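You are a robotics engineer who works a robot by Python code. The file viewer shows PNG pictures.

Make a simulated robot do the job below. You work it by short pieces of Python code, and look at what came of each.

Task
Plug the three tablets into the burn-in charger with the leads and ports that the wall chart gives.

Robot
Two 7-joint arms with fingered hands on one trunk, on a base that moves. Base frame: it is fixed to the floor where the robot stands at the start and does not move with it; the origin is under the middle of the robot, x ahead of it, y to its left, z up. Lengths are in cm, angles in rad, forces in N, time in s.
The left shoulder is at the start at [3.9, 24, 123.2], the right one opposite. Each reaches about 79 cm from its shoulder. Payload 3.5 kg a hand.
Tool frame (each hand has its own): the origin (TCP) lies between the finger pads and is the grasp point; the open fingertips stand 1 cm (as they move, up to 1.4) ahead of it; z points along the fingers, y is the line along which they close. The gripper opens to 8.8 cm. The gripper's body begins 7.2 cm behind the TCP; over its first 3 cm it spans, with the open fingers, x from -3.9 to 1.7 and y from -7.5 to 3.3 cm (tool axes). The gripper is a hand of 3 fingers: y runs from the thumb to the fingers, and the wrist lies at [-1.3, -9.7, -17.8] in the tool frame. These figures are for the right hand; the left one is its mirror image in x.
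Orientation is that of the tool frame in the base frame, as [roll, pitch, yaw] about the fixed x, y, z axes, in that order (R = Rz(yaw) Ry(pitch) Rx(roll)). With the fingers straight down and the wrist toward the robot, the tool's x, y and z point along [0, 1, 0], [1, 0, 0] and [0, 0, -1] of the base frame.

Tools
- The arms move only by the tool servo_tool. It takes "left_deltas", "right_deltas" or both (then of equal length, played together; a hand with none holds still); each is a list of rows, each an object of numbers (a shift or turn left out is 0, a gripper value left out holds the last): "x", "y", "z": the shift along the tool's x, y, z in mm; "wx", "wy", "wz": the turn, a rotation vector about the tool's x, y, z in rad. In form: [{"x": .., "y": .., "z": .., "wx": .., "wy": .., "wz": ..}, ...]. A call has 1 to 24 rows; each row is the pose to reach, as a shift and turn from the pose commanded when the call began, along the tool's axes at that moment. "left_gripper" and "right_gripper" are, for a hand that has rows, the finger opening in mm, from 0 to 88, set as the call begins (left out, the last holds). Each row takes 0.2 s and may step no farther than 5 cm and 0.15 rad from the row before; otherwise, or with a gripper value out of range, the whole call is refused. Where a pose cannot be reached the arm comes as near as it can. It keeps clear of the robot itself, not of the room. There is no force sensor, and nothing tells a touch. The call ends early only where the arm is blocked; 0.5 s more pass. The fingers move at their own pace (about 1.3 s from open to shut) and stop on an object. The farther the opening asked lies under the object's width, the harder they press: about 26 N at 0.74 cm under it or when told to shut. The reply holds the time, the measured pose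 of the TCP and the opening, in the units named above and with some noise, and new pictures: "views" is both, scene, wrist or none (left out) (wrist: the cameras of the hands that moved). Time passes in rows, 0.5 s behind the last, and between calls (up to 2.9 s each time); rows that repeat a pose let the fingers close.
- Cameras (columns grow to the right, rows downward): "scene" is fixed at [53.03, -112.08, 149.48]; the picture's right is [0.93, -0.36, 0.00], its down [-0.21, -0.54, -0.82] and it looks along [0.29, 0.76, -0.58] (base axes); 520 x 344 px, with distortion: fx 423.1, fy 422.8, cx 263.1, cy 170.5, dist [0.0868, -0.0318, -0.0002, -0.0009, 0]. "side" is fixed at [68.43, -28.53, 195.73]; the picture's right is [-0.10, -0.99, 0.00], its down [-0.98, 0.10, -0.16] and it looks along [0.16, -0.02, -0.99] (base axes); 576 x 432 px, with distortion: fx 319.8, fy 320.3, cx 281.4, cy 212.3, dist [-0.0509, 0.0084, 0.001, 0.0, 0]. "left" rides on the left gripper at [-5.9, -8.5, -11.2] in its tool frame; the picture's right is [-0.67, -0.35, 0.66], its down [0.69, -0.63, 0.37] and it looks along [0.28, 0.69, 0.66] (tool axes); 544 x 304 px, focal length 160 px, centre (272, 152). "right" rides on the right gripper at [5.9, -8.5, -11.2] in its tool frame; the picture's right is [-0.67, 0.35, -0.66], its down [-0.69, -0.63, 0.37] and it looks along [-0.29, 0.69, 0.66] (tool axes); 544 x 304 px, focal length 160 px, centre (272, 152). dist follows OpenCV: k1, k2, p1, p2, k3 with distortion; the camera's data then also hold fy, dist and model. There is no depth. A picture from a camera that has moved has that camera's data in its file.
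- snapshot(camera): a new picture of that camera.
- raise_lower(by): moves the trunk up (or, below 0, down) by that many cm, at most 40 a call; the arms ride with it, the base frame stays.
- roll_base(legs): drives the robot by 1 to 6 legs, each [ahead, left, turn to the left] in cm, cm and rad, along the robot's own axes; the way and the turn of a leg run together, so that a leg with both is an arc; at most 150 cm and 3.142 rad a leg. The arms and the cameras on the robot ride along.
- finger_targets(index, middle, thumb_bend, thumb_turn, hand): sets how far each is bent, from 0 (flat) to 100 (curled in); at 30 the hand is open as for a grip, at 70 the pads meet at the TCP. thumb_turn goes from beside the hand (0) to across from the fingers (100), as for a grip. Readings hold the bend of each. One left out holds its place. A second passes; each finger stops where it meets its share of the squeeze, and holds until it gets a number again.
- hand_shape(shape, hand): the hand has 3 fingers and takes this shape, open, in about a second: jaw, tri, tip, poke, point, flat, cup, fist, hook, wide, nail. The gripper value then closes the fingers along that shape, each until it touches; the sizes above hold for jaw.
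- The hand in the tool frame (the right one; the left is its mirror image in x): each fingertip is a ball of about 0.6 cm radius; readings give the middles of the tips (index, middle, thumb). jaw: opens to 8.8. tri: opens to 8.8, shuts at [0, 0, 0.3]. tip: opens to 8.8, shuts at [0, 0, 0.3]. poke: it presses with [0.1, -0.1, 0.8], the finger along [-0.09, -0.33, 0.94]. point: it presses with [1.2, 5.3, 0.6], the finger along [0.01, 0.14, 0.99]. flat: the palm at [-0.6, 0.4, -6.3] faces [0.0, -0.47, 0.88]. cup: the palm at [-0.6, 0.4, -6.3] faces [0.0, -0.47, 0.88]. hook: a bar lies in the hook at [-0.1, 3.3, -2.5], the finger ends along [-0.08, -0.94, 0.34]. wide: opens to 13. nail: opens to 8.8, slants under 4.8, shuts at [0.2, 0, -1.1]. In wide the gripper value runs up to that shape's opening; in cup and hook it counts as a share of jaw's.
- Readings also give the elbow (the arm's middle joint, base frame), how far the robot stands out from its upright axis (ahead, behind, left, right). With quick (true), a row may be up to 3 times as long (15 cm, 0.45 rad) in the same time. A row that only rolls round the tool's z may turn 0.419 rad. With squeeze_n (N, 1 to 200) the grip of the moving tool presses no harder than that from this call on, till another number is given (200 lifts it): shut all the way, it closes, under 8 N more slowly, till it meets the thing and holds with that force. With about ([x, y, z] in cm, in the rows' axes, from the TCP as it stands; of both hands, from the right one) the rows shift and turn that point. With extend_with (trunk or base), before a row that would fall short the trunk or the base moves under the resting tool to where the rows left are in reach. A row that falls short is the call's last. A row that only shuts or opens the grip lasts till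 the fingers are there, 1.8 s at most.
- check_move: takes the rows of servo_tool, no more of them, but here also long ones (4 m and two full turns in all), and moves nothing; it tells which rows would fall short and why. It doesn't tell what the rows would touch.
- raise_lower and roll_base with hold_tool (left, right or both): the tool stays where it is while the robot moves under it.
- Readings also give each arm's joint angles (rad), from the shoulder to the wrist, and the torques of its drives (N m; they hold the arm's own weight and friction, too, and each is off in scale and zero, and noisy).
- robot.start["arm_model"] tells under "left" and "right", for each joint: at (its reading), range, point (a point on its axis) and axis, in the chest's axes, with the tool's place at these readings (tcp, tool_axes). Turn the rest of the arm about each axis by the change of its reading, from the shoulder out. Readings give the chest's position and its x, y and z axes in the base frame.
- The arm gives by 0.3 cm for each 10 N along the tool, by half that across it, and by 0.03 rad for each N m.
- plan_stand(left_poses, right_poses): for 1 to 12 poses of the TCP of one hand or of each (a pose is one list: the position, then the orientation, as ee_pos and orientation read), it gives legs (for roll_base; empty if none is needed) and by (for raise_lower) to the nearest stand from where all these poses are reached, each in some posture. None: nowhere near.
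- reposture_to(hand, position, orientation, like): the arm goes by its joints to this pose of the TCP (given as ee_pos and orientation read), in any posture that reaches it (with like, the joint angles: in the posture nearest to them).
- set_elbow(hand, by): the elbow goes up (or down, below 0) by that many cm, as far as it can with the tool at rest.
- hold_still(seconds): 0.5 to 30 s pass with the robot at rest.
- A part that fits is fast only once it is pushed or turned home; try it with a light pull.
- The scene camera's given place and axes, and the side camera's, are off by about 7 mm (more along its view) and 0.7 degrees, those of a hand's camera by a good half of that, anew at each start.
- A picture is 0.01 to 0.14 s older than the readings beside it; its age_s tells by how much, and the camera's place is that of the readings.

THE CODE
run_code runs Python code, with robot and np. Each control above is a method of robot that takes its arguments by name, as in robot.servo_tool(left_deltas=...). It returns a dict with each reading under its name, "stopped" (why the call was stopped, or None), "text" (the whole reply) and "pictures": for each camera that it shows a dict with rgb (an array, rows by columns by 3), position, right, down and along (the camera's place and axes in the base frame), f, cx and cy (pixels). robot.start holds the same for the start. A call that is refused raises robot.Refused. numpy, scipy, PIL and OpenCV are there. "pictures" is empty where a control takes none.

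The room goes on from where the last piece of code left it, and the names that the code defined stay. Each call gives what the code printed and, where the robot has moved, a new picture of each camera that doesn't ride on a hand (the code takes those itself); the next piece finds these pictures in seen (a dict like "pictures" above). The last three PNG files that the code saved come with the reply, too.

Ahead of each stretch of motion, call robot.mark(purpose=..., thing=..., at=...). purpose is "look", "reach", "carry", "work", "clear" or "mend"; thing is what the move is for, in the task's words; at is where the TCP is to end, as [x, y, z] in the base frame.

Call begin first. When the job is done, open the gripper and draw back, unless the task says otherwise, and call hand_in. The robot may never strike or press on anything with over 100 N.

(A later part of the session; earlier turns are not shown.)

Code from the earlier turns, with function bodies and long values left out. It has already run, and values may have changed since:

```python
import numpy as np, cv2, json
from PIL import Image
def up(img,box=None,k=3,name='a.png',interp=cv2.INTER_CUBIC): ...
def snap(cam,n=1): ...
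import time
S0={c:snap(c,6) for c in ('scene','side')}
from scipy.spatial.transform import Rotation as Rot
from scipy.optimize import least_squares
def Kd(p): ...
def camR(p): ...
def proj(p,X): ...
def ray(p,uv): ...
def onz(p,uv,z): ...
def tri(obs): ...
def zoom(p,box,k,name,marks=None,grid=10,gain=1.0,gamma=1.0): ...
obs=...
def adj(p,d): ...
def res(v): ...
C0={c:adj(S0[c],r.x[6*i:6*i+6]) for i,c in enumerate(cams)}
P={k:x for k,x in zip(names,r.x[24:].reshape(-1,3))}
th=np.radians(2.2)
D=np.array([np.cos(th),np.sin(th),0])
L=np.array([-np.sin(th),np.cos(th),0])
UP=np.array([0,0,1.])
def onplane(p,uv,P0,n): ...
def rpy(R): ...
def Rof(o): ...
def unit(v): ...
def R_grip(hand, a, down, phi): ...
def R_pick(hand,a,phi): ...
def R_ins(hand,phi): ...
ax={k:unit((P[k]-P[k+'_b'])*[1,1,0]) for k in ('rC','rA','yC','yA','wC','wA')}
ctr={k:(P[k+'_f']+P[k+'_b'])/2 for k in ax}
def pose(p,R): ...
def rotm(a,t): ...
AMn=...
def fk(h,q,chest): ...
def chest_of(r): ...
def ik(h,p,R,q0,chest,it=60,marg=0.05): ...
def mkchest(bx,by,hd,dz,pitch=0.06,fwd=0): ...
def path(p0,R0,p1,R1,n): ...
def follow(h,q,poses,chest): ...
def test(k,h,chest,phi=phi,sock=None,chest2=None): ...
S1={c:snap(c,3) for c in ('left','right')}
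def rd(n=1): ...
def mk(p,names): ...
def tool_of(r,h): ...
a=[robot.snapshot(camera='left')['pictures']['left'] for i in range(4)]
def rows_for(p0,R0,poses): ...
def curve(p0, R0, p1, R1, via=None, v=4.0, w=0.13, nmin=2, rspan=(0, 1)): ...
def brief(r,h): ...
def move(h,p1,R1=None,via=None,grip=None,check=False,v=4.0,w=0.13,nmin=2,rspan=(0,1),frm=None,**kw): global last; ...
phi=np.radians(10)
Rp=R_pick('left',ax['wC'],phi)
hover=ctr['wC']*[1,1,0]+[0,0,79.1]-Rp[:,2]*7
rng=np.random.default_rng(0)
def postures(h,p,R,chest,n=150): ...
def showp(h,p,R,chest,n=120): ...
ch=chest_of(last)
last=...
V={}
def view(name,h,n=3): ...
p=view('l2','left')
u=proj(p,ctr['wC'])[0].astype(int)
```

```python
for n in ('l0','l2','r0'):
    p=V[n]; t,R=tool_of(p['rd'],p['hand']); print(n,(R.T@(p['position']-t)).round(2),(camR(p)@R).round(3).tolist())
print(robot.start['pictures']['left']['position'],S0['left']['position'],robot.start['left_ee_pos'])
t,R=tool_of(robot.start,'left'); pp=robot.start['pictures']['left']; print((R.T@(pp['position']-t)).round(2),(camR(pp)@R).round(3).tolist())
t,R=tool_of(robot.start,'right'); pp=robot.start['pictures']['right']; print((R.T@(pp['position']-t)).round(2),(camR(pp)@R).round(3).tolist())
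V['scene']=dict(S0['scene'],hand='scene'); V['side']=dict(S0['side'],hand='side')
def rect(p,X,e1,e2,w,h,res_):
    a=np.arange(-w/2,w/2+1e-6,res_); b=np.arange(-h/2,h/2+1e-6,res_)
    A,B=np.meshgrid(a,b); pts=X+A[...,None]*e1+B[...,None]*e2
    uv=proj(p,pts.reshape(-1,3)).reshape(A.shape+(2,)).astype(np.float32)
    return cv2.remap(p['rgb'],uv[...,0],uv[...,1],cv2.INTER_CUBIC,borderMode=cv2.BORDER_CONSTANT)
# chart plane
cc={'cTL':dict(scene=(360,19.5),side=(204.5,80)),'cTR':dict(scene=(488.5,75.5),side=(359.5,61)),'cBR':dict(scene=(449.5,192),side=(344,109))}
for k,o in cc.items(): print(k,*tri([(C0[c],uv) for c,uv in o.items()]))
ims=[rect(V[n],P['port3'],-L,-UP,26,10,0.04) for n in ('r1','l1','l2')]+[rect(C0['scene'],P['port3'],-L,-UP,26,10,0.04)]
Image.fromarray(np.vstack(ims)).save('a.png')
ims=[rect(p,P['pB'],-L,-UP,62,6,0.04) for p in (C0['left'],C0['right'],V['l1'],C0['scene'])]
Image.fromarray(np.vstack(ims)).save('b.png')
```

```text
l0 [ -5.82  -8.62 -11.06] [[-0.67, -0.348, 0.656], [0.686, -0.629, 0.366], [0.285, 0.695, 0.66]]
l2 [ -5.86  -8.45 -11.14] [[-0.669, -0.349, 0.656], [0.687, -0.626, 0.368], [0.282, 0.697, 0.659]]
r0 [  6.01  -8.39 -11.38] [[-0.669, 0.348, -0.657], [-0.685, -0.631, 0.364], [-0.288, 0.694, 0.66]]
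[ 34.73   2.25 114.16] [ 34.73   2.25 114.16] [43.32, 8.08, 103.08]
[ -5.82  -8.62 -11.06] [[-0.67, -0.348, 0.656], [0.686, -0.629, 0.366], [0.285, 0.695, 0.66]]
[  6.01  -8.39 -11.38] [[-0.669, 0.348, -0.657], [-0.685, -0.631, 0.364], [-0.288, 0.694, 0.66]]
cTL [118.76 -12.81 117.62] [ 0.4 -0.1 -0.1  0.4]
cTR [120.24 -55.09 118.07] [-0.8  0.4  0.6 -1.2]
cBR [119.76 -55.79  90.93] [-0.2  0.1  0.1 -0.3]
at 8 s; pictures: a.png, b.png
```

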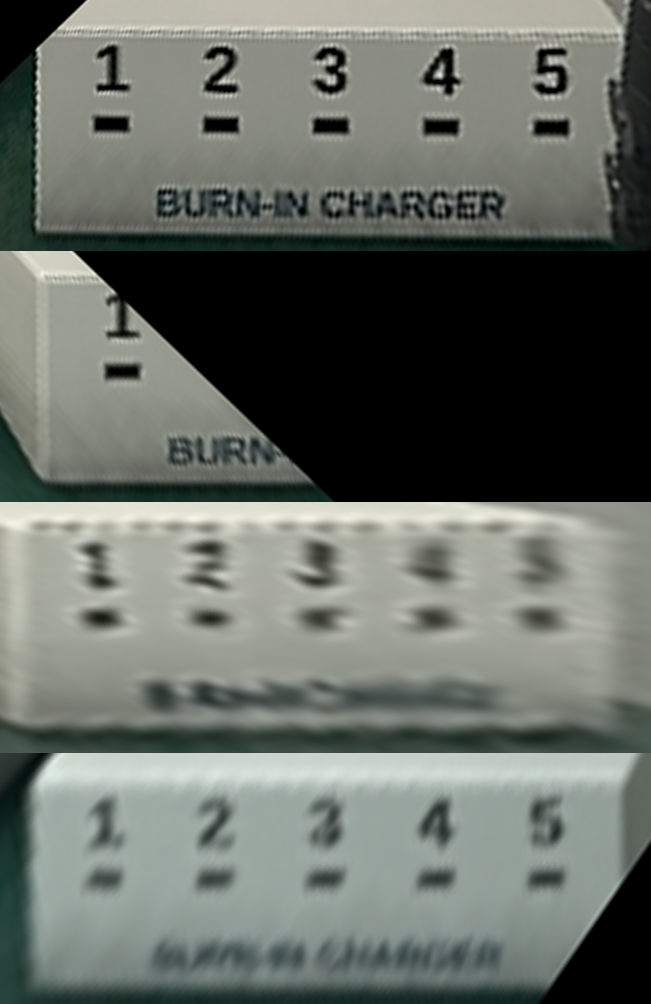

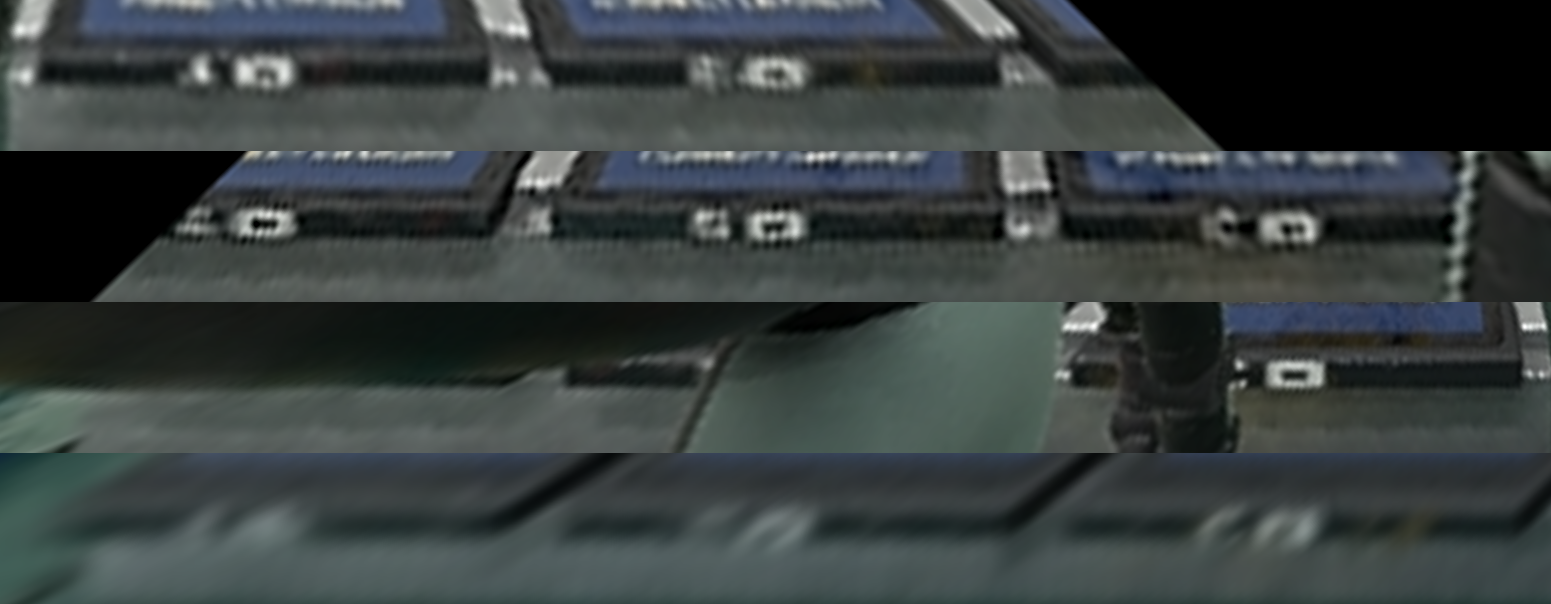

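```python
from scipy.ndimage import gaussian_filter, map_coordinates
from scipy.signal import fftconvolve
from scipy.sparse import lil_matrix
EXT={h:np.zeros(6) for h in ('left','right','scene','side')}   # corrections in the camera's own frame
DV={}
def cadj(p,d):
    R=camR(p); q=dict(p); q['position']=p['position']+R.T@d[:3]
    R2=Rot.from_rotvec(d[3:6]).as_matrix()@R; q['right'],q['down'],q['along']=R2; return q
for c in ('scene','side'):
    R=camR(S0[c]); EXT[c]=np.r_[R@(C0[c]['position']-S0[c]['position']),Rot.from_matrix(camR(C0[c])@R.T).as_rotvec()]
def cam(n):
    p=V[n]; return cadj(p,EXT[p['hand']]+DV.get(n,np.zeros(6)))
AN={}
def anchor(name,X,e1,e2,w,h): AN[name]=dict(X=np.array(X,float),e1=e1,e2=e2,w=w,h=h,obs={},ref=None)
for i in range(1,6):
    X=P['port3']-L*4.4*(i-3)
    anchor('port%d'%i,X,-L,-UP,2.6,1.5); anchor('dig%d'%i,X+2.15*UP,-L,-UP,2.6,2.3)
for i,o in enumerate((-5.3,-1.7,2,5.3)): anchor('txt%d'%i,P['port3']-L*o-3.1*UP,-L,-UP,3.6,1.8)
for t_ in 'ABC':
    c=np.mean([P[t_+'_'+k] for k in ('FL','FR','BL','BR')],0)
    anchor('let'+t_,c,-L,-D,10,11)
    for j,(a,b) in enumerate(((-3.5,-7.7),(3.5,-7.7),(-3.5,8.3),(3.5,8.3))): anchor('s%s%d'%(t_,j),c-L*a-D*b,-L,-D,6.5,4)
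    for k in ('FL','FR','BL','BR'): anchor('c'+t_+k,P[t_+'_'+k],-L,-D,2,2)
    anchor('p'+t_,P['p'+t_],-L,-UP,3.0,1.3)
cTL=np.array([118.4,-13,117.6])
for i,a in enumerate((6,14,21.5,29,37)):
    for j,b in enumerate((3,10,16,22.5)): anchor('w%d%d'%(i,j),cTL-L*a-UP*b,-L,-UP,7,6)
def jac(p,X,e1,e2):
    u=proj(p,[X,X+0.1*e1,X+0.1*e2]); return np.stack([u[1]-u[0],u[2]-u[0]],1)*10
def visible(p,A):
    X,e1,e2=A['X'],A['e1'],A['e2']; n=-np.cross(e1,e2); v=unit(p['position']-X)
    if v@n<0.17: return False
    cs=np.array([X+a*A['w']/2*e1+b*A['h']/2*e2 for a in(-1,1) for b in(-1,1)])
    if ((cs-p['position'])@p['along']).min()<2: return False
    u=proj(p,cs); H,W=p['rgb'].shape[:2]
    if not(u[:,0].min()>1 and u[:,1].min()>1 and u[:,0].max()<W-2 and u[:,1].max()<H-2): return False
    J=jac(p,X,e1,e2); Ji=np.linalg.inv(J)
    return A['w']/np.linalg.norm(Ji[0])>3.5 and A['h']/np.linalg.norm(Ji[1])>2.2
def gk(C,res_):
    C=C/res_**2+0.05*np.eye(2); r=int(np.ceil(3*np.sqrt(np.linalg.eigvalsh(C).max())))
    x,y=np.meshgrid(np.arange(-r,r+1),np.arange(-r,r+1)); Ci=np.linalg.inv(C)
    k=np.exp(-.5*(Ci[0,0]*x*x+2*Ci[0,1]*x*y+Ci[1,1]*y*y)); return (k/k.sum()).astype(np.float32)
def patch(p,X,e1,e2,nw,nh,res_):
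    A,B=np.meshgrid(np.arange(-nw,nw+1)*res_,np.arange(-nh,nh+1)*res_)
    uv=proj(p,(X+A[...,None]*e1+B[...,None]*e2).reshape(-1,3))
    g=p['rgb'].astype(np.float32)@np.array([.3,.59,.11],np.float32)
    return map_coordinates(g,[uv[:,1],uv[:,0]],order=3,mode='nearest').reshape(A.shape).astype(np.float32)
PSF=dict(left=.4,right=.4,scene=.7,side=.6)
def match(A,pr,uvr,p,search=0.7):
    e1,e2=A['e1'],A['e2']; n=np.cross(e1,e2); res_=min(A['w'],A['h'])/30
    Xr=onplane(pr,uvr,A['X'],n)
    nw,nh=int(A['w']/2/res_),int(A['h']/2/res_); ns=int(search/res_)+2; m=14
    Cs=[]
    for q in (pr,p):
        Ji=np.linalg.inv(jac(q,A['X'],e1,e2)); Cs.append(Ji@Ji.T*PSF[q['hand']]**2)
    T=cv2.filter2D(patch(pr,Xr,e1,e2,nw+m,nh+m,res_),-1,gk(Cs[1],res_))[m:-m,m:-m]
    I=cv2.filter2D(patch(p,A['X'],e1,e2,nw+ns+m,nh+ns+m,res_),-1,gk(Cs[0],res_))[m:-m,m:-m]
    if T.std()<4: return None,0
    M=cv2.matchTemplate(np.ascontiguousarray(I),np.ascontiguousarray(T),cv2.TM_CCOEFF_NORMED)
    j,i=np.unravel_index(M.argmax(),M.shape)
    if i in(0,M.shape[1]-1) or j in(0,M.shape[0]-1): return None,0
    g=np.array([M[j,i+1]-M[j,i-1],M[j+1,i]-M[j-1,i]])/2
    hxy=(M[j+1,i+1]+M[j-1,i-1]-M[j+1,i-1]-M[j-1,i+1])/4
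    Hh=np.array([[M[j,i+1]+M[j,i-1]-2*M[j,i],hxy],[hxy,M[j+1,i]+M[j-1,i]-2*M[j,i]]])
    d=np.clip(-np.linalg.solve(Hh-1e-9*np.eye(2),g),-1,1)
    X=A['X']+(i+d[0]-ns)*res_*e1+(j+d[1]-ns)*res_*e2
    return proj(p,X)[0],float(M[j,i])
def match_all(views,search=0.7,thr=0.88,only=None):
    C={n:cam(n) for n in V}
    for name,A in AN.items():
        if only and name not in only: continue
        if A.get('manual'): continue
        sr=search*(2 if name[0]=='w' else 1)
        if A['ref'] is None:
            vis=[n for n in V if visible(C[n],A)]
            vis.sort(key=lambda n:-abs(np.linalg.det(jac(C[n],A['X'],A['e1'],A['e2'])))/PSF[V[n]['hand']]**2)
            for rn in vis[:-1]:
                uvr=proj(C[rn],A['X'])[0]; o={}
                for n in vis:
                    if n==rn: continue
                    uv,sc=match(A,C[rn],uvr,C[n],sr)
                    if sc>thr: o[n]=uv
                if o: A['ref']=(rn,uvr); A['obs']=o; A['obs'][rn]=uvr; break
        else:
            rn,uvr=A['ref']
            for n in views:
                if n==rn or not visible(C[n],A): continue
                uv,sc=match(A,C[rn],uvr,C[n],sr)
                if sc>thr: A['obs'][n]=uv
                else: A['obs'].pop(n,None)
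t0=time.time(); match_all(list(V)); print(time.time()-t0)
for k,A in AN.items(): print(k,A['ref'] and A['ref'][0],list(A['obs']))
```

```text
8.872511386871338
port1 r1 ['l1', 'l2', 'scene', 'r1']
dig1 r1 ['l2', 'scene', 'r1']
port2 r1 ['l2', 'scene', 'r1']
dig2 r1 ['l2', 'scene', 'r1']
port3 r1 ['scene', 'r1']
dig3 r1 ['l2', 'scene', 'r1']
port4 r1 ['scene', 'r1']
dig4 r1 ['scene', 'r1']
port5 r1 ['scene', 'r1']
dig5 r1 ['scene', 'r1']
txt0 l1 ['r1', 'scene', 'l1']
txt1 r1 ['l2', 'scene', 'r1']
txt2 r1 ['scene', 'l2', 'r1']
txt3 r1 ['scene', 'r1']
letA side ['l0', 'scene', 'side']
sA0 side ['l0', 'scene', 'side']
sA1 side ['r0', 'l0', 'scene', 'side']
sA2 side ['l0', 'scene', 'side']
sA3 r0 ['l0', 'side', 'scene', 'r0']
cAFL l0 ['side', 'l0']
cAFR r0 ['l0', 'side', 'r0']
cABL None []
cABR None []
pA r0 ['l0', 'r0']
letB side ['l0', 'r0', 'scene', 'side']
sB0 side ['r0', 'l0', 'scene', 'side']
sB1 side ['l0', 'r0', 'scene', 'side']
sB2 r0 ['l0', 'side', 'scene', 'r0']
sB3 l0 ['side', 'scene', 'l0']
cBFL r0 ['l0', 'side', 'scene', 'r0']
cBFR l0 ['r0', 'side', 'scene', 'l0']
cBBL None []
cBBR l1 ['side', 'l1']
pB l0 ['r0', 'scene', 'l0']
letC l1 ['side', 'scene', 'r0', 'l1']
sC0 l1 ['side', 'scene', 'r0', 'l1']
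sC1 l1 ['side', 'scene', 'r0', 'l1']
sC2 side ['r0', 'scene', 'side']
sC3 l1 ['scene', 'side', 'l1']
cCFL l0 ['r0', 'scene', 'l0']
cCFR l1 ['scene', 'side', 'l1']
cCBL side ['scene', 'side']
cCBR scene ['side', 'scene']
pC l1 ['r0', 'scene', 'l1']
w00 l1 ['side', 'scene', 'l1']
w01 l1 ['scene', 'side', 'l1']
w02 l1 ['r0', 'scene', 'side', 'l1']
w03 l1 ['r0', 'scene', 'side', 'l1']
w10 scene ['side', 'scene']
w11 l1 ['r0', 'scene', 'side', 'l1']
w12 l1 ['r0', 'scene', 'side', 'l1']
w13 l1 ['r0', 'scene', 'side', 'l1']
w20 r0 ['scene', 'side', 'r0']
w21 r0 ['scene', 'side', 'r0']
w22 l1 ['r0', 'scene', 'l1']
w23 l1 ['r0', 'scene', 'side', 'l1']
w30 r0 ['scene', 'side', 'r0']
w31 r0 ['scene', 'side', 'r0']
w32 l2 ['r0', 'scene', 'side', 'l2']
w33 l1 ['l2', 'r0', 'scene', 'side', 'l1']
w40 r0 ['scene', 'side', 'r0']
w41 l2 ['r0', 'scene', 'side', 'l2']
w42 l2 ['r0', 'scene', 'side', 'l2']
w43 l2 ['r0', 'scene', 'side', 'l2']
at 8 s; pictures: none, as the robot has not moved
```

```python
MNT={}; MS={'left':[], 'right':[]}
def add_mount(p,r):
    h=p['hand']; t,R=tool_of(r,h); MS[h].append((R.T@(p['position']-t),camR(p)@R))
    MNT[h]=(np.mean([m[0] for m in MS[h]],0),Rot.from_matrix(np.array([m[1] for m in MS[h]])).mean().as_matrix())
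for n in ('l0','l2','r0'): add_mount(V[n],V[n]['rd'])
for h,sg in (('left',-1),('right',1)):
    for _ in range(3): MS[h].append((np.array([5.9*sg,-8.5,-11.2]),MS[h][0][1]))
def view(name,h,n=3):
    p=snap(h,n); p['hand']=h; p['rd']=last; V[name]=p; add_mount(p,last); return p
for h in MS: MNT[h]=(np.mean([m[0] for m in MS[h]],0),MNT[h][1])
def toolcam(h,img=None,ext=None):
    t,R=MNT[h]; p=dict(position=t,right=R[0],down=R[1],along=R[2],f=160.2,cx=272.,cy=152.,hand=h,rgb=img)
    return cadj(p,EXT[h] if ext is None else ext)
def tool_from_view(n):
    p=cadj(V[n],DV.get(n,np.zeros(6))); t,Rm=MNT[p['hand']]; R=camR(p).T@Rm; return p['position']-R@t,R
def circ(p,X,r):
    v=unit(X-p['position']); a=unit(np.cross(v,[0.3,0.2,1])); b=np.cross(v,a)
    return proj(p,[X+r*(np.cos(t)*a+np.sin(t)*b) for t in np.linspace(0,6.28,24,endpoint=False)])
for nm,h,f,box in (('l2','left','a.png',(235,125,330,270)),('r1','right','b.png',(215,125,310,270))):
    tc=toolcam(h,V[nm]['rgb']); tips=np.array(robot.start[h+'_fingertips'])
    print(proj(tc,tips))
    zoom(tc,box,8,f,gamma=.5,marks=[tuple(u) for X in tips for u in circ(tc,X,0.6)[::3]],grid=5)
```

```text
[[265.14643731 147.03363936]
 [256.97385781 154.8171559 ]
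 [302.16382515 235.46629905]]
[[279.53980151 147.2641628 ]
 [286.37844766 155.36284578]
 [239.6721672  236.13356857]]
at 8 s; pictures: a.png, b.png
```

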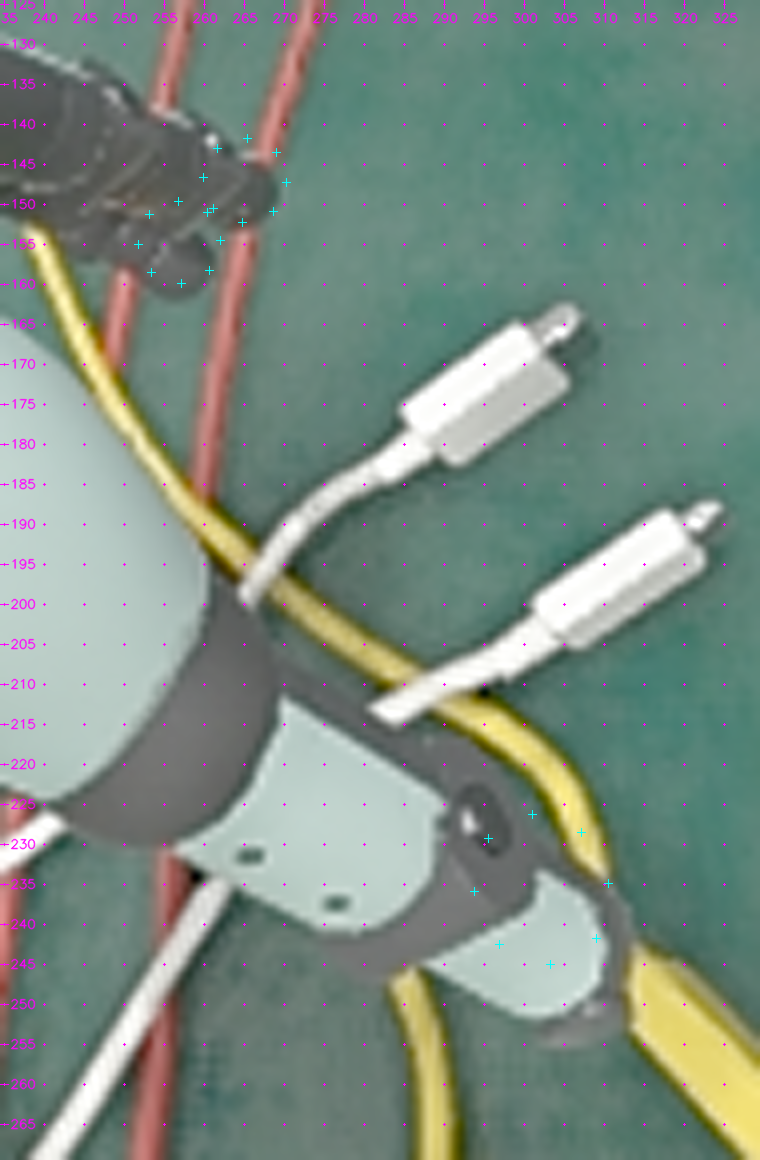

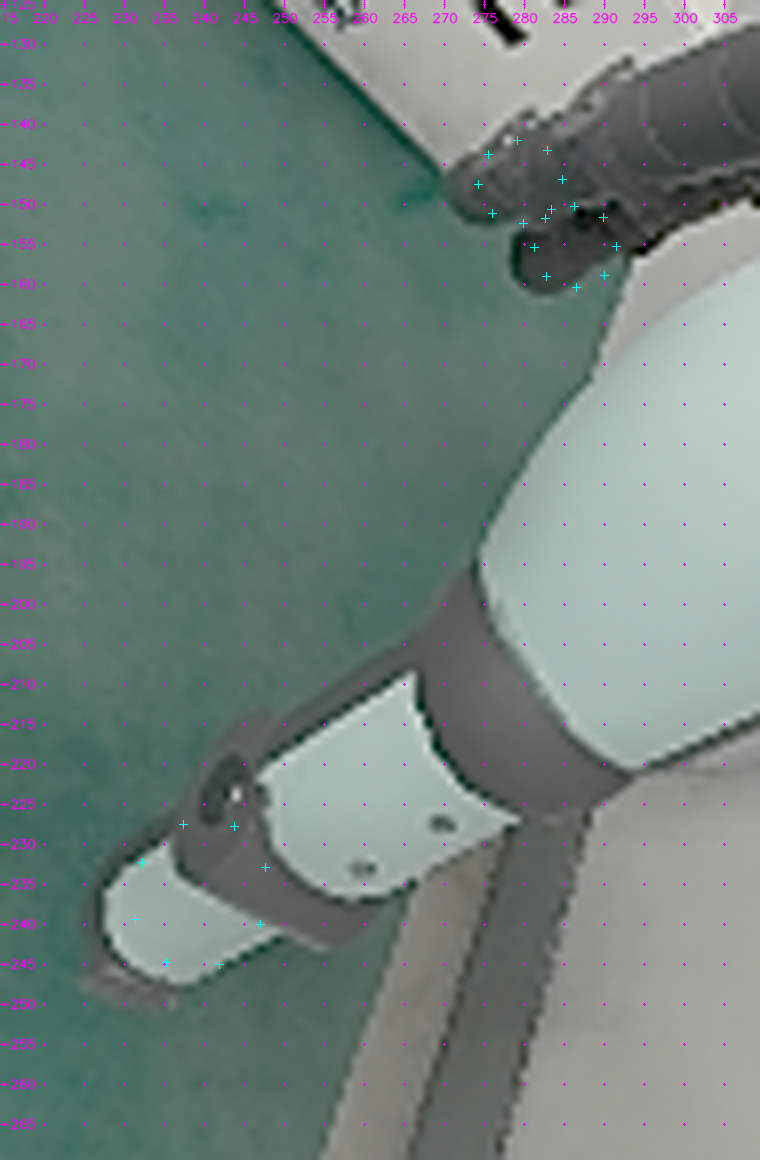

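```python
def manual(name,o):
    X=tri([(cam(n),uv) for n,uv in o.items()])[0]
    AN[name]=dict(X=X,obs={n:np.array(uv,float) for n,uv in o.items()},manual=True,ref=None)
manual('tab_gap',dict(side=(164.3,311.7),scene=(127.7,140),l0=(304,188.3)))
manual('tab_FR',dict(side=(443.5,271.5),r0=(351,273.5),l2=(298.7,5.5)))
for k in ('rC','rA','yC','yA','wC','wA'):
    o={dict(left='l0',right='r0').get(c,c):uv for c,uv in obs[k].items()}
    manual('tip'+k,o)
HP=[(np.array([.48,4.92,.2]),(264,148.6),(275.2,147.5),.15),(np.array([-.91,5.02,.28]),(256.3,157.3),(283,156.8),.15),
    (np.array([.6,-5.3,-2.6]),(265.8,231.5),(269.7,227.5),2.),(np.array([.6,-5.3,-1.9]),(276.6,237.4),(259.8,233.1),2.)]
def projn(pos,R,p,X):
    K,d=Kd(p); c=(X-pos)@R.T; x=c[:,0]/c[:,2]; y=c[:,1]/c[:,2]; r2=x*x+y*y
    g=1+d[0]*r2+d[1]*r2*r2
    return np.stack([K[0,0]*(x*g+2*d[2]*x*y+d[3]*(r2+2*x*x))+K[0,2],K[1,1]*(y*g+d[2]*(r2+2*y*y)+2*d[3]*x*y)+K[1,2]],1)
def BA(sv=(0.03,0.0012),verbose=True,free_c=True):
    names=[k for k,A in AN.items() if len(A['obs'])>=2]; hv=[n for n in V if V[n]['hand'] in('left','right')]
    hs=['left','right','scene','side']; ix={k:i for i,k in enumerate(names)}
    byv={n:([ix[k] for k in names if n in AN[k]['obs']],np.array([AN[k]['obs'][n] for k in names if n in AN[k]['obs']]),np.array([0.7 if AN[k].get('manual') else (0.5 if k[0]=='c' else 0.25) for k in names if n in AN[k]['obs']])) for n in V}
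    R0={n:camR(V[n]) for n in V}
    o1=24; o2=o1+6*len(hv); o3=o2+3*len(HP); o4=o3+4
    g=lambda pre:[ix[k] for k in names if k.startswith(pre)]
    face=g('port')+g('dig')+g('txt'); scr=g('let')+g('s'); prt=[ix['port%d'%i] for i in range(1,6)]; tp=[ix[k] for k in('pA','pB','pC') if k in ix]; wall=g('w')
    def res(v,split=False):
        X=v[o4:].reshape(-1,3); r=[]; per={}
        for n in V:
            i,uv,sg=byv[n]; d=v[6*hs.index(V[n]['hand']):][:6].copy()
            if n in hv: d+=v[o1+6*hv.index(n):][:6]
            if not len(i): continue
            e=projn(V[n]['position']+R0[n].T@d[:3],Rot.from_rotvec(d[3:]).as_matrix()@R0[n],V[n],X[i])-uv
            per[n]=e; e=e/sg[:,None]; m=np.linalg.norm(e,axis=1,keepdims=True)+1e-9
            r.append((e*np.sqrt(np.log1p(m*m/4)*4)/m).ravel())
        for i,h in enumerate(hs):
            sp,sr=(0.3,0.005) if i<2 else (0.6,0.008)
            r+= [v[6*i:6*i+3]/sp,v[6*i+3:6*i+6]/sr]
        dv=v[o1:o2].reshape(-1,6); r+=[dv[:,:3].ravel()/sv[0],dv[:,3:].ravel()/sv[1]]
        hp=v[o2:o3].reshape(-1,3)
        r+=[(proj(toolcam('left',ext=v[:6]),hp*[-1,1,1])-np.array([x[1] for x in HP])).ravel()/.5,(proj(toolcam('right',ext=v[6:12]),hp)-np.array([x[2] for x in HP])).ravel()/.5]
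        r.append(((hp-np.array([x[0] for x in HP]))/np.array([x[3] for x in HP])[:,None]).ravel())
        a1,a2,a3,pitch=v[o3:o4]
        for idx,a,s_ in ((face,a1,.02),(tp,a2,.05),(wall,a3,.05)):
            dd=X[idx]@np.array([np.cos(a),np.sin(a),0]); r.append((dd-dd.mean())/s_)
        r.append((X[scr,2]-X[scr,2].mean())/.03); r.append((X[prt,2]-X[prt,2].mean())/.02); r.append((X[tp,2]-X[tp,2].mean())/.04)
        r.append((np.linalg.norm(np.diff(X[prt],axis=0),axis=1)-pitch)/.02)
        return per if split else np.concatenate(r)
    v0=np.concatenate([EXT[h] for h in hs]+[DV.get(n,np.zeros(6)) for n in hv]+[np.array([x[0] for x in HP]).ravel(),[th,th,th,4.4],np.array([AN[k]['X'] for k in names]).ravel()])
    r=least_squares(res,v0,x_scale='jac',max_nfev=25); v=r.x
    for i,h in enumerate(hs): EXT[h]=v[6*i:6*i+6].copy()
    for i,n in enumerate(hv): DV[n]=v[o1+6*i:o1+6*i+6].copy()
    for k in names: AN[k]['X']=v[o4+3*ix[k]:o4+3*ix[k]+3].copy()
    cov=np.linalg.inv(r.jac.T@r.jac); sd=np.sqrt(np.diag(cov))
    if verbose:
        for i,h in enumerate(hs): print(h,EXT[h].round(4),'sd',sd[6*i:6*i+6].round(4))
        print('angles',np.degrees(v[o3:o3+3]).round(2),'pitch',v[o3+3].round(3),'cost',round(r.cost,1),len(r.fun)-len(v)); print(v[o2:o3].reshape(-1,3).round(2).tolist())
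        for n,e in res(v,True).items(): print(n,len(e),'med',np.median(np.linalg.norm(e,axis=1)).round(2),DV[n].round(4) if n in DV else '')
        for k in ('port1','port3','port4','pA','pB','pC','letB','tab_gap','tab_FR','tipwC','tipwA'):
            if k in ix: print(k,AN[k]['X'].round(2),sd[o4+3*ix[k]:o4+3*ix[k]+3].round(2))
    return v
t0=time.time(); BA(); print(time.time()-t0)
match_all(list(V),0.5); _=BA()
```

```text
left [ 0.1155 -0.196   0.4427 -0.0007  0.0032 -0.    ] sd [0.0841 0.0812 0.1116 0.0017 0.0015 0.0013]
right [ 0.3097 -0.1188  0.1566  0.0032 -0.0032  0.0041] sd [0.088  0.0802 0.1209 0.002  0.0017 0.0015]
scene [ 0.6092 -0.5953 -0.1754 -0.0041 -0.0014  0.0038] sd [0.1868 0.1867 0.161  0.0014 0.0017 0.0014]
side [ 0.0062  0.1219 -0.0156 -0.0005  0.0004 -0.0016] sd [0.2345 0.2675 0.1868 0.0023 0.002  0.0017]
angles [2.33 1.96 2.08] pitch 4.391 cost 43.9 319
[[0.52, 4.93, 0.21], [-0.94, 4.96, 0.32], [-0.06, -4.43, -3.34], [-0.23, -4.66, -2.31]]
l0 24 med 0.24 [-0.0104 -0.0158  0.0086 -0.001   0.0005 -0.0002]
r0 41 med 0.08 [-0.0041  0.0163 -0.0069  0.0006  0.0001  0.0003]
l1 19 med 0.07 [-0.01   -0.0013  0.003   0.0006  0.0005  0.0007]
r1 14 med 0.06 [-0.0022  0.0004  0.0068  0.0001 -0.     -0.    ]
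l2 13 med 0.11 [ 0.0139 -0.0012 -0.0056 -0.0001 -0.0006 -0.0006]
scene 64 med 0.08 
side 50 med 0.08 
port1 [ 91.99 -59.28  82.71] [0.1  0.06 0.13]
port3 [ 92.35 -68.05  82.72] [0.1  0.06 0.13]
port4 [ 92.53 -72.44  82.72] [0.1  0.06 0.13]
pA [89.82  3.19 82.54] [0.17 0.1  0.14]
pB [ 90.56 -16.96  82.61] [0.12 0.08 0.14]
pC [ 91.21 -37.56  82.54] [0.12 0.06 0.14]
letB [103.85 -16.78  83.43] [0.13 0.09 0.14]
tab_gap [55.54 15.18 77.54] [0.22 0.25 0.37]
tab_FR [ 59.74 -87.35  77.95] [0.18 0.33 0.26]
tipwC [ 62.39 -18.83  78.91] [0.15 0.11 0.21]
tipwA [ 64.02 -22.37  79.16] [0.15 0.12 0.21]
14.167857885360718
left [ 1.171e-01 -2.024e-01  4.257e-01 -6.000e-04  3.000e-03 -1.000e-04] sd [0.0841 0.0811 0.1114 0.0016 0.0015 0.0013]
right [ 0.304  -0.1177  0.1584  0.0033 -0.0033  0.0041] sd [0.088  0.0801 0.1208 0.002  0.0017 0.0015]
scene [ 0.6028 -0.5946 -0.1685 -0.0041 -0.0014  0.0039] sd [0.1862 0.1861 0.1604 0.0014 0.0017 0.0014]
side [ 0.034   0.1042  0.0015 -0.0003  0.0006 -0.0015] sd [0.2338 0.2667 0.1863 0.0023 0.002  0.0017]
angles [2.37 1.97 2.08] pitch 4.389 cost 46.7 327
[[0.53, 4.92, 0.21], [-0.94, 4.96, 0.32], [-0.04, -4.45, -3.37], [-0.22, -4.67, -2.34]]
l0 24 med 0.24 [-0.0108 -0.0164  0.0088 -0.001   0.0005 -0.0001]
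r0 41 med 0.09 [-0.0039  0.0169 -0.0067  0.0006  0.0001  0.0002]
l1 19 med 0.06 [-0.0097 -0.001   0.003   0.0006  0.0005  0.0008]
r1 14 med 0.06 [-0.0021  0.0001  0.0076  0.0001 -0.     -0.    ]
l2 15 med 0.1 [ 0.0145 -0.0011 -0.0068 -0.0001 -0.0006 -0.0007]
scene 65 med 0.08 
side 51 med 0.08 
port1 [ 91.98 -59.29  82.71] [0.1  0.06 0.13]
port3 [ 92.34 -68.06  82.72] [0.1  0.06 0.13]
port4 [ 92.53 -72.44  82.72] [0.1  0.06 0.13]
pA [89.81  3.17 82.54] [0.17 0.1  0.14]
pB [ 90.55 -16.98  82.61] [0.12 0.08 0.14]
pC [ 91.21 -37.57  82.54] [0.12 0.06 0.14]
letB [103.84 -16.8   83.43] [0.13 0.09 0.14]
tab_gap [55.53 15.18 77.53] [0.22 0.25 0.37]
tab_FR [ 59.72 -87.35  77.95] [0.18 0.33 0.26]
tipwC [ 62.39 -18.85  78.91] [0.15 0.11 0.21]
tipwA [ 64.01 -22.39  79.16] [0.15 0.12 0.21]
at 8 s; pictures: none, as the robot has not moved
```

```python
from scipy.special import erf
# plug frame: origin at the middle of the body's front face, x toward the tip, z across the width, y across the thickness
DIM={'C':dict(L=2.5,W=1.2,T=.65,l=.7,w=.83,t=.25,r=.27),'A':dict(L=2.5,W=1.6,T=.8,l=1.2,w=1.2,t=.45,r=.27)}
def box_faces(x0,x1,T,W):
    c=lambda a,b,d:np.array([(x0,x1)[a],(-T/2,T/2)[b],(-W/2,W/2)[d]])
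    return [(np.array([1.,0,0]),[c(1,0,0),c(1,1,0),c(1,1,1),c(1,0,1)]),(np.array([-1.,0,0]),[c(0,0,0),c(0,1,0),c(0,1,1),c(0,0,1)]),
            (np.array([0,1.,0]),[c(0,1,0),c(1,1,0),c(1,1,1),c(0,1,1)]),(np.array([0,-1.,0]),[c(0,0,0),c(1,0,0),c(1,0,1),c(0,0,1)]),
            (np.array([0,0,1.]),[c(0,0,1),c(1,0,1),c(1,1,1),c(0,1,1)]),(np.array([0,0,-1.]),[c(0,0,0),c(1,0,0),c(1,1,0),c(0,1,0)])]
def cover(poly,xy,sg):
    e=np.roll(poly,-1,0)-poly; ar=np.sum(poly[:,0]*e[:,1]-poly[:,1]*e[:,0]); s_=np.sign(ar)
    n=np.stack([-e[:,1],e[:,0]],1)*s_/(np.linalg.norm(e,axis=1,keepdims=True)+1e-9)
    d=xy@n.T-np.sum(poly*n,1); c=.5+.5*erf(d/sg/1.414)
    if len(poly)==4: return np.clip(c[:,0]+c[:,2]-1,0,1)*np.clip(c[:,1]+c[:,3]-1,0,1)
    return c.min(1)
def plug_layers(p,o,R,d):
    cp=R.T@(p['position']-o); parts=[]
    for nm,(x0,x1,T,W) in (('relief',(-d['L']-1.0,-d['L'],0,0)),('body',(-d['L'],0,d['T'],d['W'])),('metal',(0,d['l'],d['t'],d['w']))):
        if nm=='relief':
            s_=unit(np.cross([1,0,0],cp-[x1,0,0]))*d['r']
            fs=[np.array([[x0,0,0]+s_,[x1,0,0]+s_,[x1,0,0]-s_,[x0,0,0]-s_])]
        else: fs=[np.array(f) for n,f in box_faces(x0,x1,T,W) if (cp-f[0])@n>0]
        parts.append((nm,[proj(p,o+f@R.T) for f in fs]))
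    order=[0,1,2] if cp[0]>0 else ([2,1,0] if cp[0]<-d['L'] else [0,2,1])
    return [parts[i] for i in order]
def plug_roi(p,o,R,d,pad=2.5,excl=None,xmin=None):
    H,W=p['rgb'].shape[:2]; m=np.zeros((H,W),np.uint8)
    for nm,fs in plug_layers(p,o,R,d):
        if nm!='relief':
            for f in fs: cv2.fillConvexPoly(m,np.round(f*16).astype(np.int32),1,shift=4)
    m=cv2.distanceTransform(1-m,cv2.DIST_L2,5)<=pad
    if excl is not None: m&=~excl
    v,u=np.nonzero(m); return np.stack([u,v],1).astype(float),p['rgb'][v,u].astype(float)
def plug_res(p,o,R,d,roi,ret=False):
    xy,I=roi; sg=PSF[p['hand']]+.02; cols=[]; rem=np.ones(len(xy))
    for nm,fs in plug_layers(p,o,R,d)[::-1]:
        cs=[cover(f,xy,sg) for f in fs]; tot=np.sum(cs,0); k=1/np.maximum(tot,1)
        cols+=[c*k*rem for c in cs]; rem=rem*(1-tot*k)
    c=(xy-xy.mean(0))/10; A=np.stack(cols+[rem,rem*c[:,0],rem*c[:,1]],1)
    co=np.linalg.solve(A.T@A+0.02*np.eye(A.shape[1]),A.T@I)
    if ret: return A@co
    return (A@co-I).ravel()/20
def plug_R(a,roll=0.):
    a=unit(a); y=unit(np.cross(UP,a)); return np.stack([a,y,np.cross(a,y)],1)@Rof([roll,0,0])
def fit_plug(cams_,o,R,kind,free=(),prior=(1,1,1,.1,.1,.3),excl=None,its=2,pad=2.5):
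    d=dict(DIM[kind]); excl=excl or [None]*len(cams_)
    o0,R0=o.copy(),R.copy(); v=np.zeros(6+len(free)); d0=dict(d)
    def un(v):
        dd=dict(d0); dd.update({k:d0[k]+v[6+i] for i,k in enumerate(free)})
        return o0+R0@v[:3],R0@Rot.from_rotvec(v[3:6]).as_matrix(),dd
    for it in range(its):
        o,R,d=un(v); rois=[plug_roi(p,o,R,d,pad+(1.5 if it==0 and its>1 else 0),e) for p,e in zip(cams_,excl)]
        f=lambda v:np.concatenate([plug_res(p,*un(v),roi) for p,roi in zip(cams_,rois) if len(roi[0])>10]+[v[:6]/np.array(prior)*2,v[6:]/.1])
        r=least_squares(f,v,diff_step=None,loss='soft_l1',x_scale=np.r_[[.1]*3,[.05]*3,[.1]*len(free)],max_nfev=40); v=r.x
    o,R,d=un(v); sd=np.sqrt(np.diag(np.linalg.inv(r.jac.T@r.jac)))*1.7
    return o,R,d,sd,r.cost
def draw_plug(p,o,R,d,k=10,half=22,gamma=1.,extra=None):
    c=proj(p,o-R[:,0]*.8)[0].astype(int); H,W=p['rgb'].shape[:2]
    x0=int(np.clip(c[0]-half,0,W-2*half)); y0=int(np.clip(c[1]-half,0,H-2*half))
    im=zoom(p,(x0,y0,x0+2*half,y0+2*half),k,None,gamma=gamma,marks=extra)
    for nm,fs in plug_layers(p,o,R,d):
        for f in fs: cv2.polylines(im,[np.round(((f-[x0,y0]+.5)*k-.5)*16).astype(np.int32)],True,(255,0,0) if nm!='metal' else (0,160,255),1,cv2.LINE_AA,shift=4)
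    return im
PL={}; rowsim=[]
for k in ('wC','wA'):
    cs=[cam(n) for n in ('l2','l0','r0','scene','side')]
    o=AN['tip'+k]['X']-ax[k]*(.6 if k[1]=='C' else 1.0)
    o,R,d,sd,c=fit_plug(cs,o,plug_R(ax[k]),k[1],free=('L','W','T','l'),its=3)
    print(k,o.round(2),np.degrees(rpy(R)).round(1),{a:round(b,2) for a,b in d.items()},sd.round(3),c); PL[k]=(o,R,d)
    rowsim.append(np.hstack([draw_plug(p,o,R,d,9,20) for p in cs[:4]]))
Image.fromarray(np.vstack(rowsim)).save('a.png')
```

```text
wC [ 63.08 -18.62  78.54] [   1.8    2.4 -155.5] {'L': np.float64(2.56), 'W': np.float64(1.03), 'T': np.float64(0.66), 'l': np.float64(0.61), 'w': 0.83, 't': 0.25, 'r': 0.27} [0.011 0.01  0.018 0.013 0.008 0.004 0.016 0.028 0.009 0.017] 646.648644226628
wA [ 64.97 -22.21  78.73] [   3.4    2.3 -155.3] {'L': np.float64(2.58), 'W': np.float64(1.46), 'T': np.float64(0.8), 'l': np.float64(0.86), 'w': 1.2, 't': 0.45, 'r': 0.27} [0.012 0.012 0.015 0.012 0.007 0.005 0.017 0.026 0.011 0.022] 769.2245621096235
at 8 s; pictures: a.png
```

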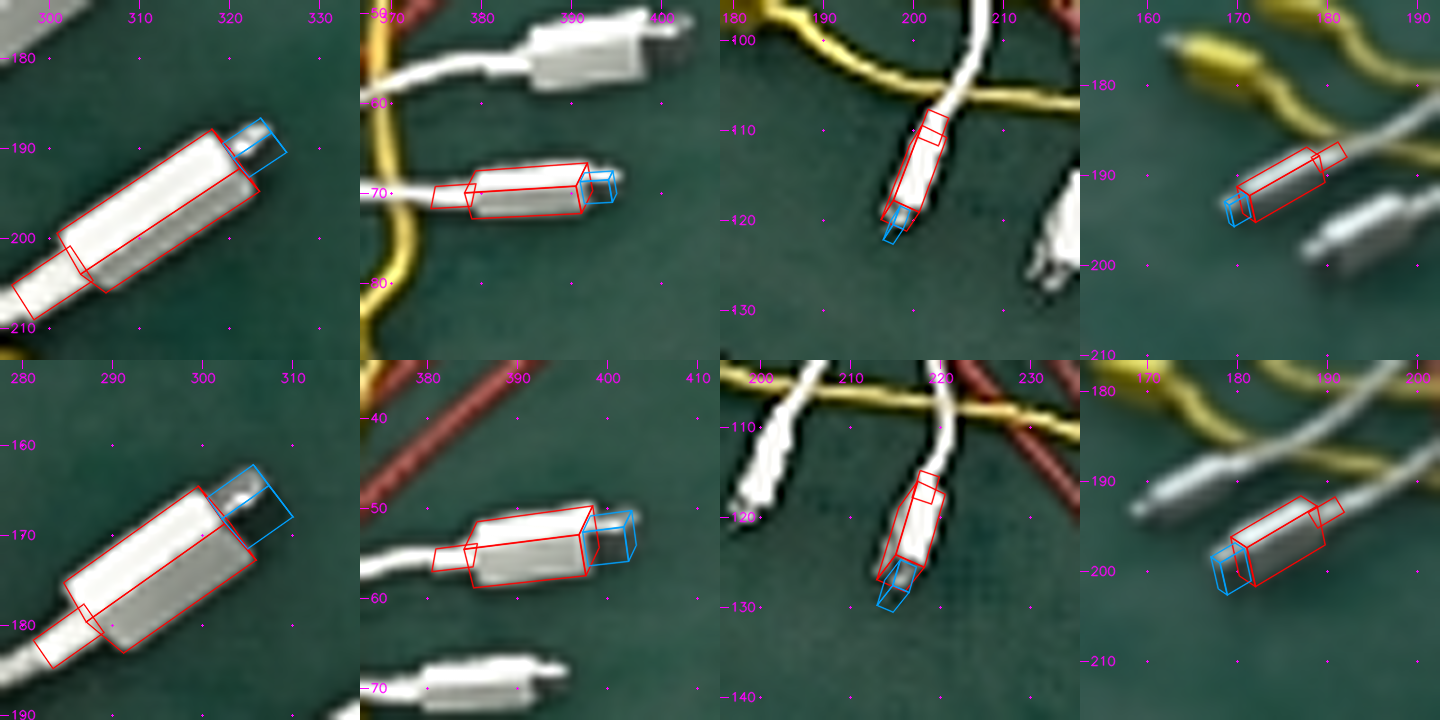

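```python
DIM['C'].update(L=2.55,W=1.07,T=.65,l=.65); DIM['A'].update(L=2.55,W=1.48,T=.8,l=.9)
ZT=78.0
def grasp_pose(h,k,s_=1.42,zt=None):
    o,R,d=PL[k]; a=unit(R[:,0]*[1,1,0]); Rp=R_pick(h,a,phi)
    p=o-a*s_; p[2]=zt if zt is not None else ZT+1.07
    return p,Rp
def cur(h,n):
    return tool_from_view(n)
g,Rp=grasp_pose('left','wC'); print(g)
move('left',g-Rp[:,2]*1.5,Rp,grip=24,v=1.5,frm=tool_from_view('l2'))
p=view('l3','left'); print(tool_from_view('l3')[0]-(g-Rp[:,2]*1.5))
o,R,d=PL['wC']
Image.fromarray(np.hstack([draw_plug(cam('l3'),o,R,d,10,40),draw_plug(cam('l3'),*PL['wA'],10,40)])).save('a.png')
up(p['rgb'],None,3,'b.png')
```

```text
[ 64.37623096 -18.03156406  79.07      ]
t 9.1 stopped None left [64.57, -18.01, 80.61] [-3.14, 0.175, 0.433] gap 2.44 tips [[-0.46, 1.57, 0.32], [0.89, 1.82, 0.33], [0.02, -1.89, 0.19]] 
  q [0.052, 0.756, 0.199, 2.152, 2.072, -1.967, -0.01] tau [3.84, 7.89, 3.56, 3.43, 0.29, 0.31, 0.1] elbow [37.93, -1.57, 88.62] chest [34.06, -46.74, 110.87]
  err [-0.04 -0.09  0.06] [0.001 0.001 0.006]
[-0.1320644   0.00428728  0.00666356]
at 9 s; pictures: scene, side, a.png, b.png
```

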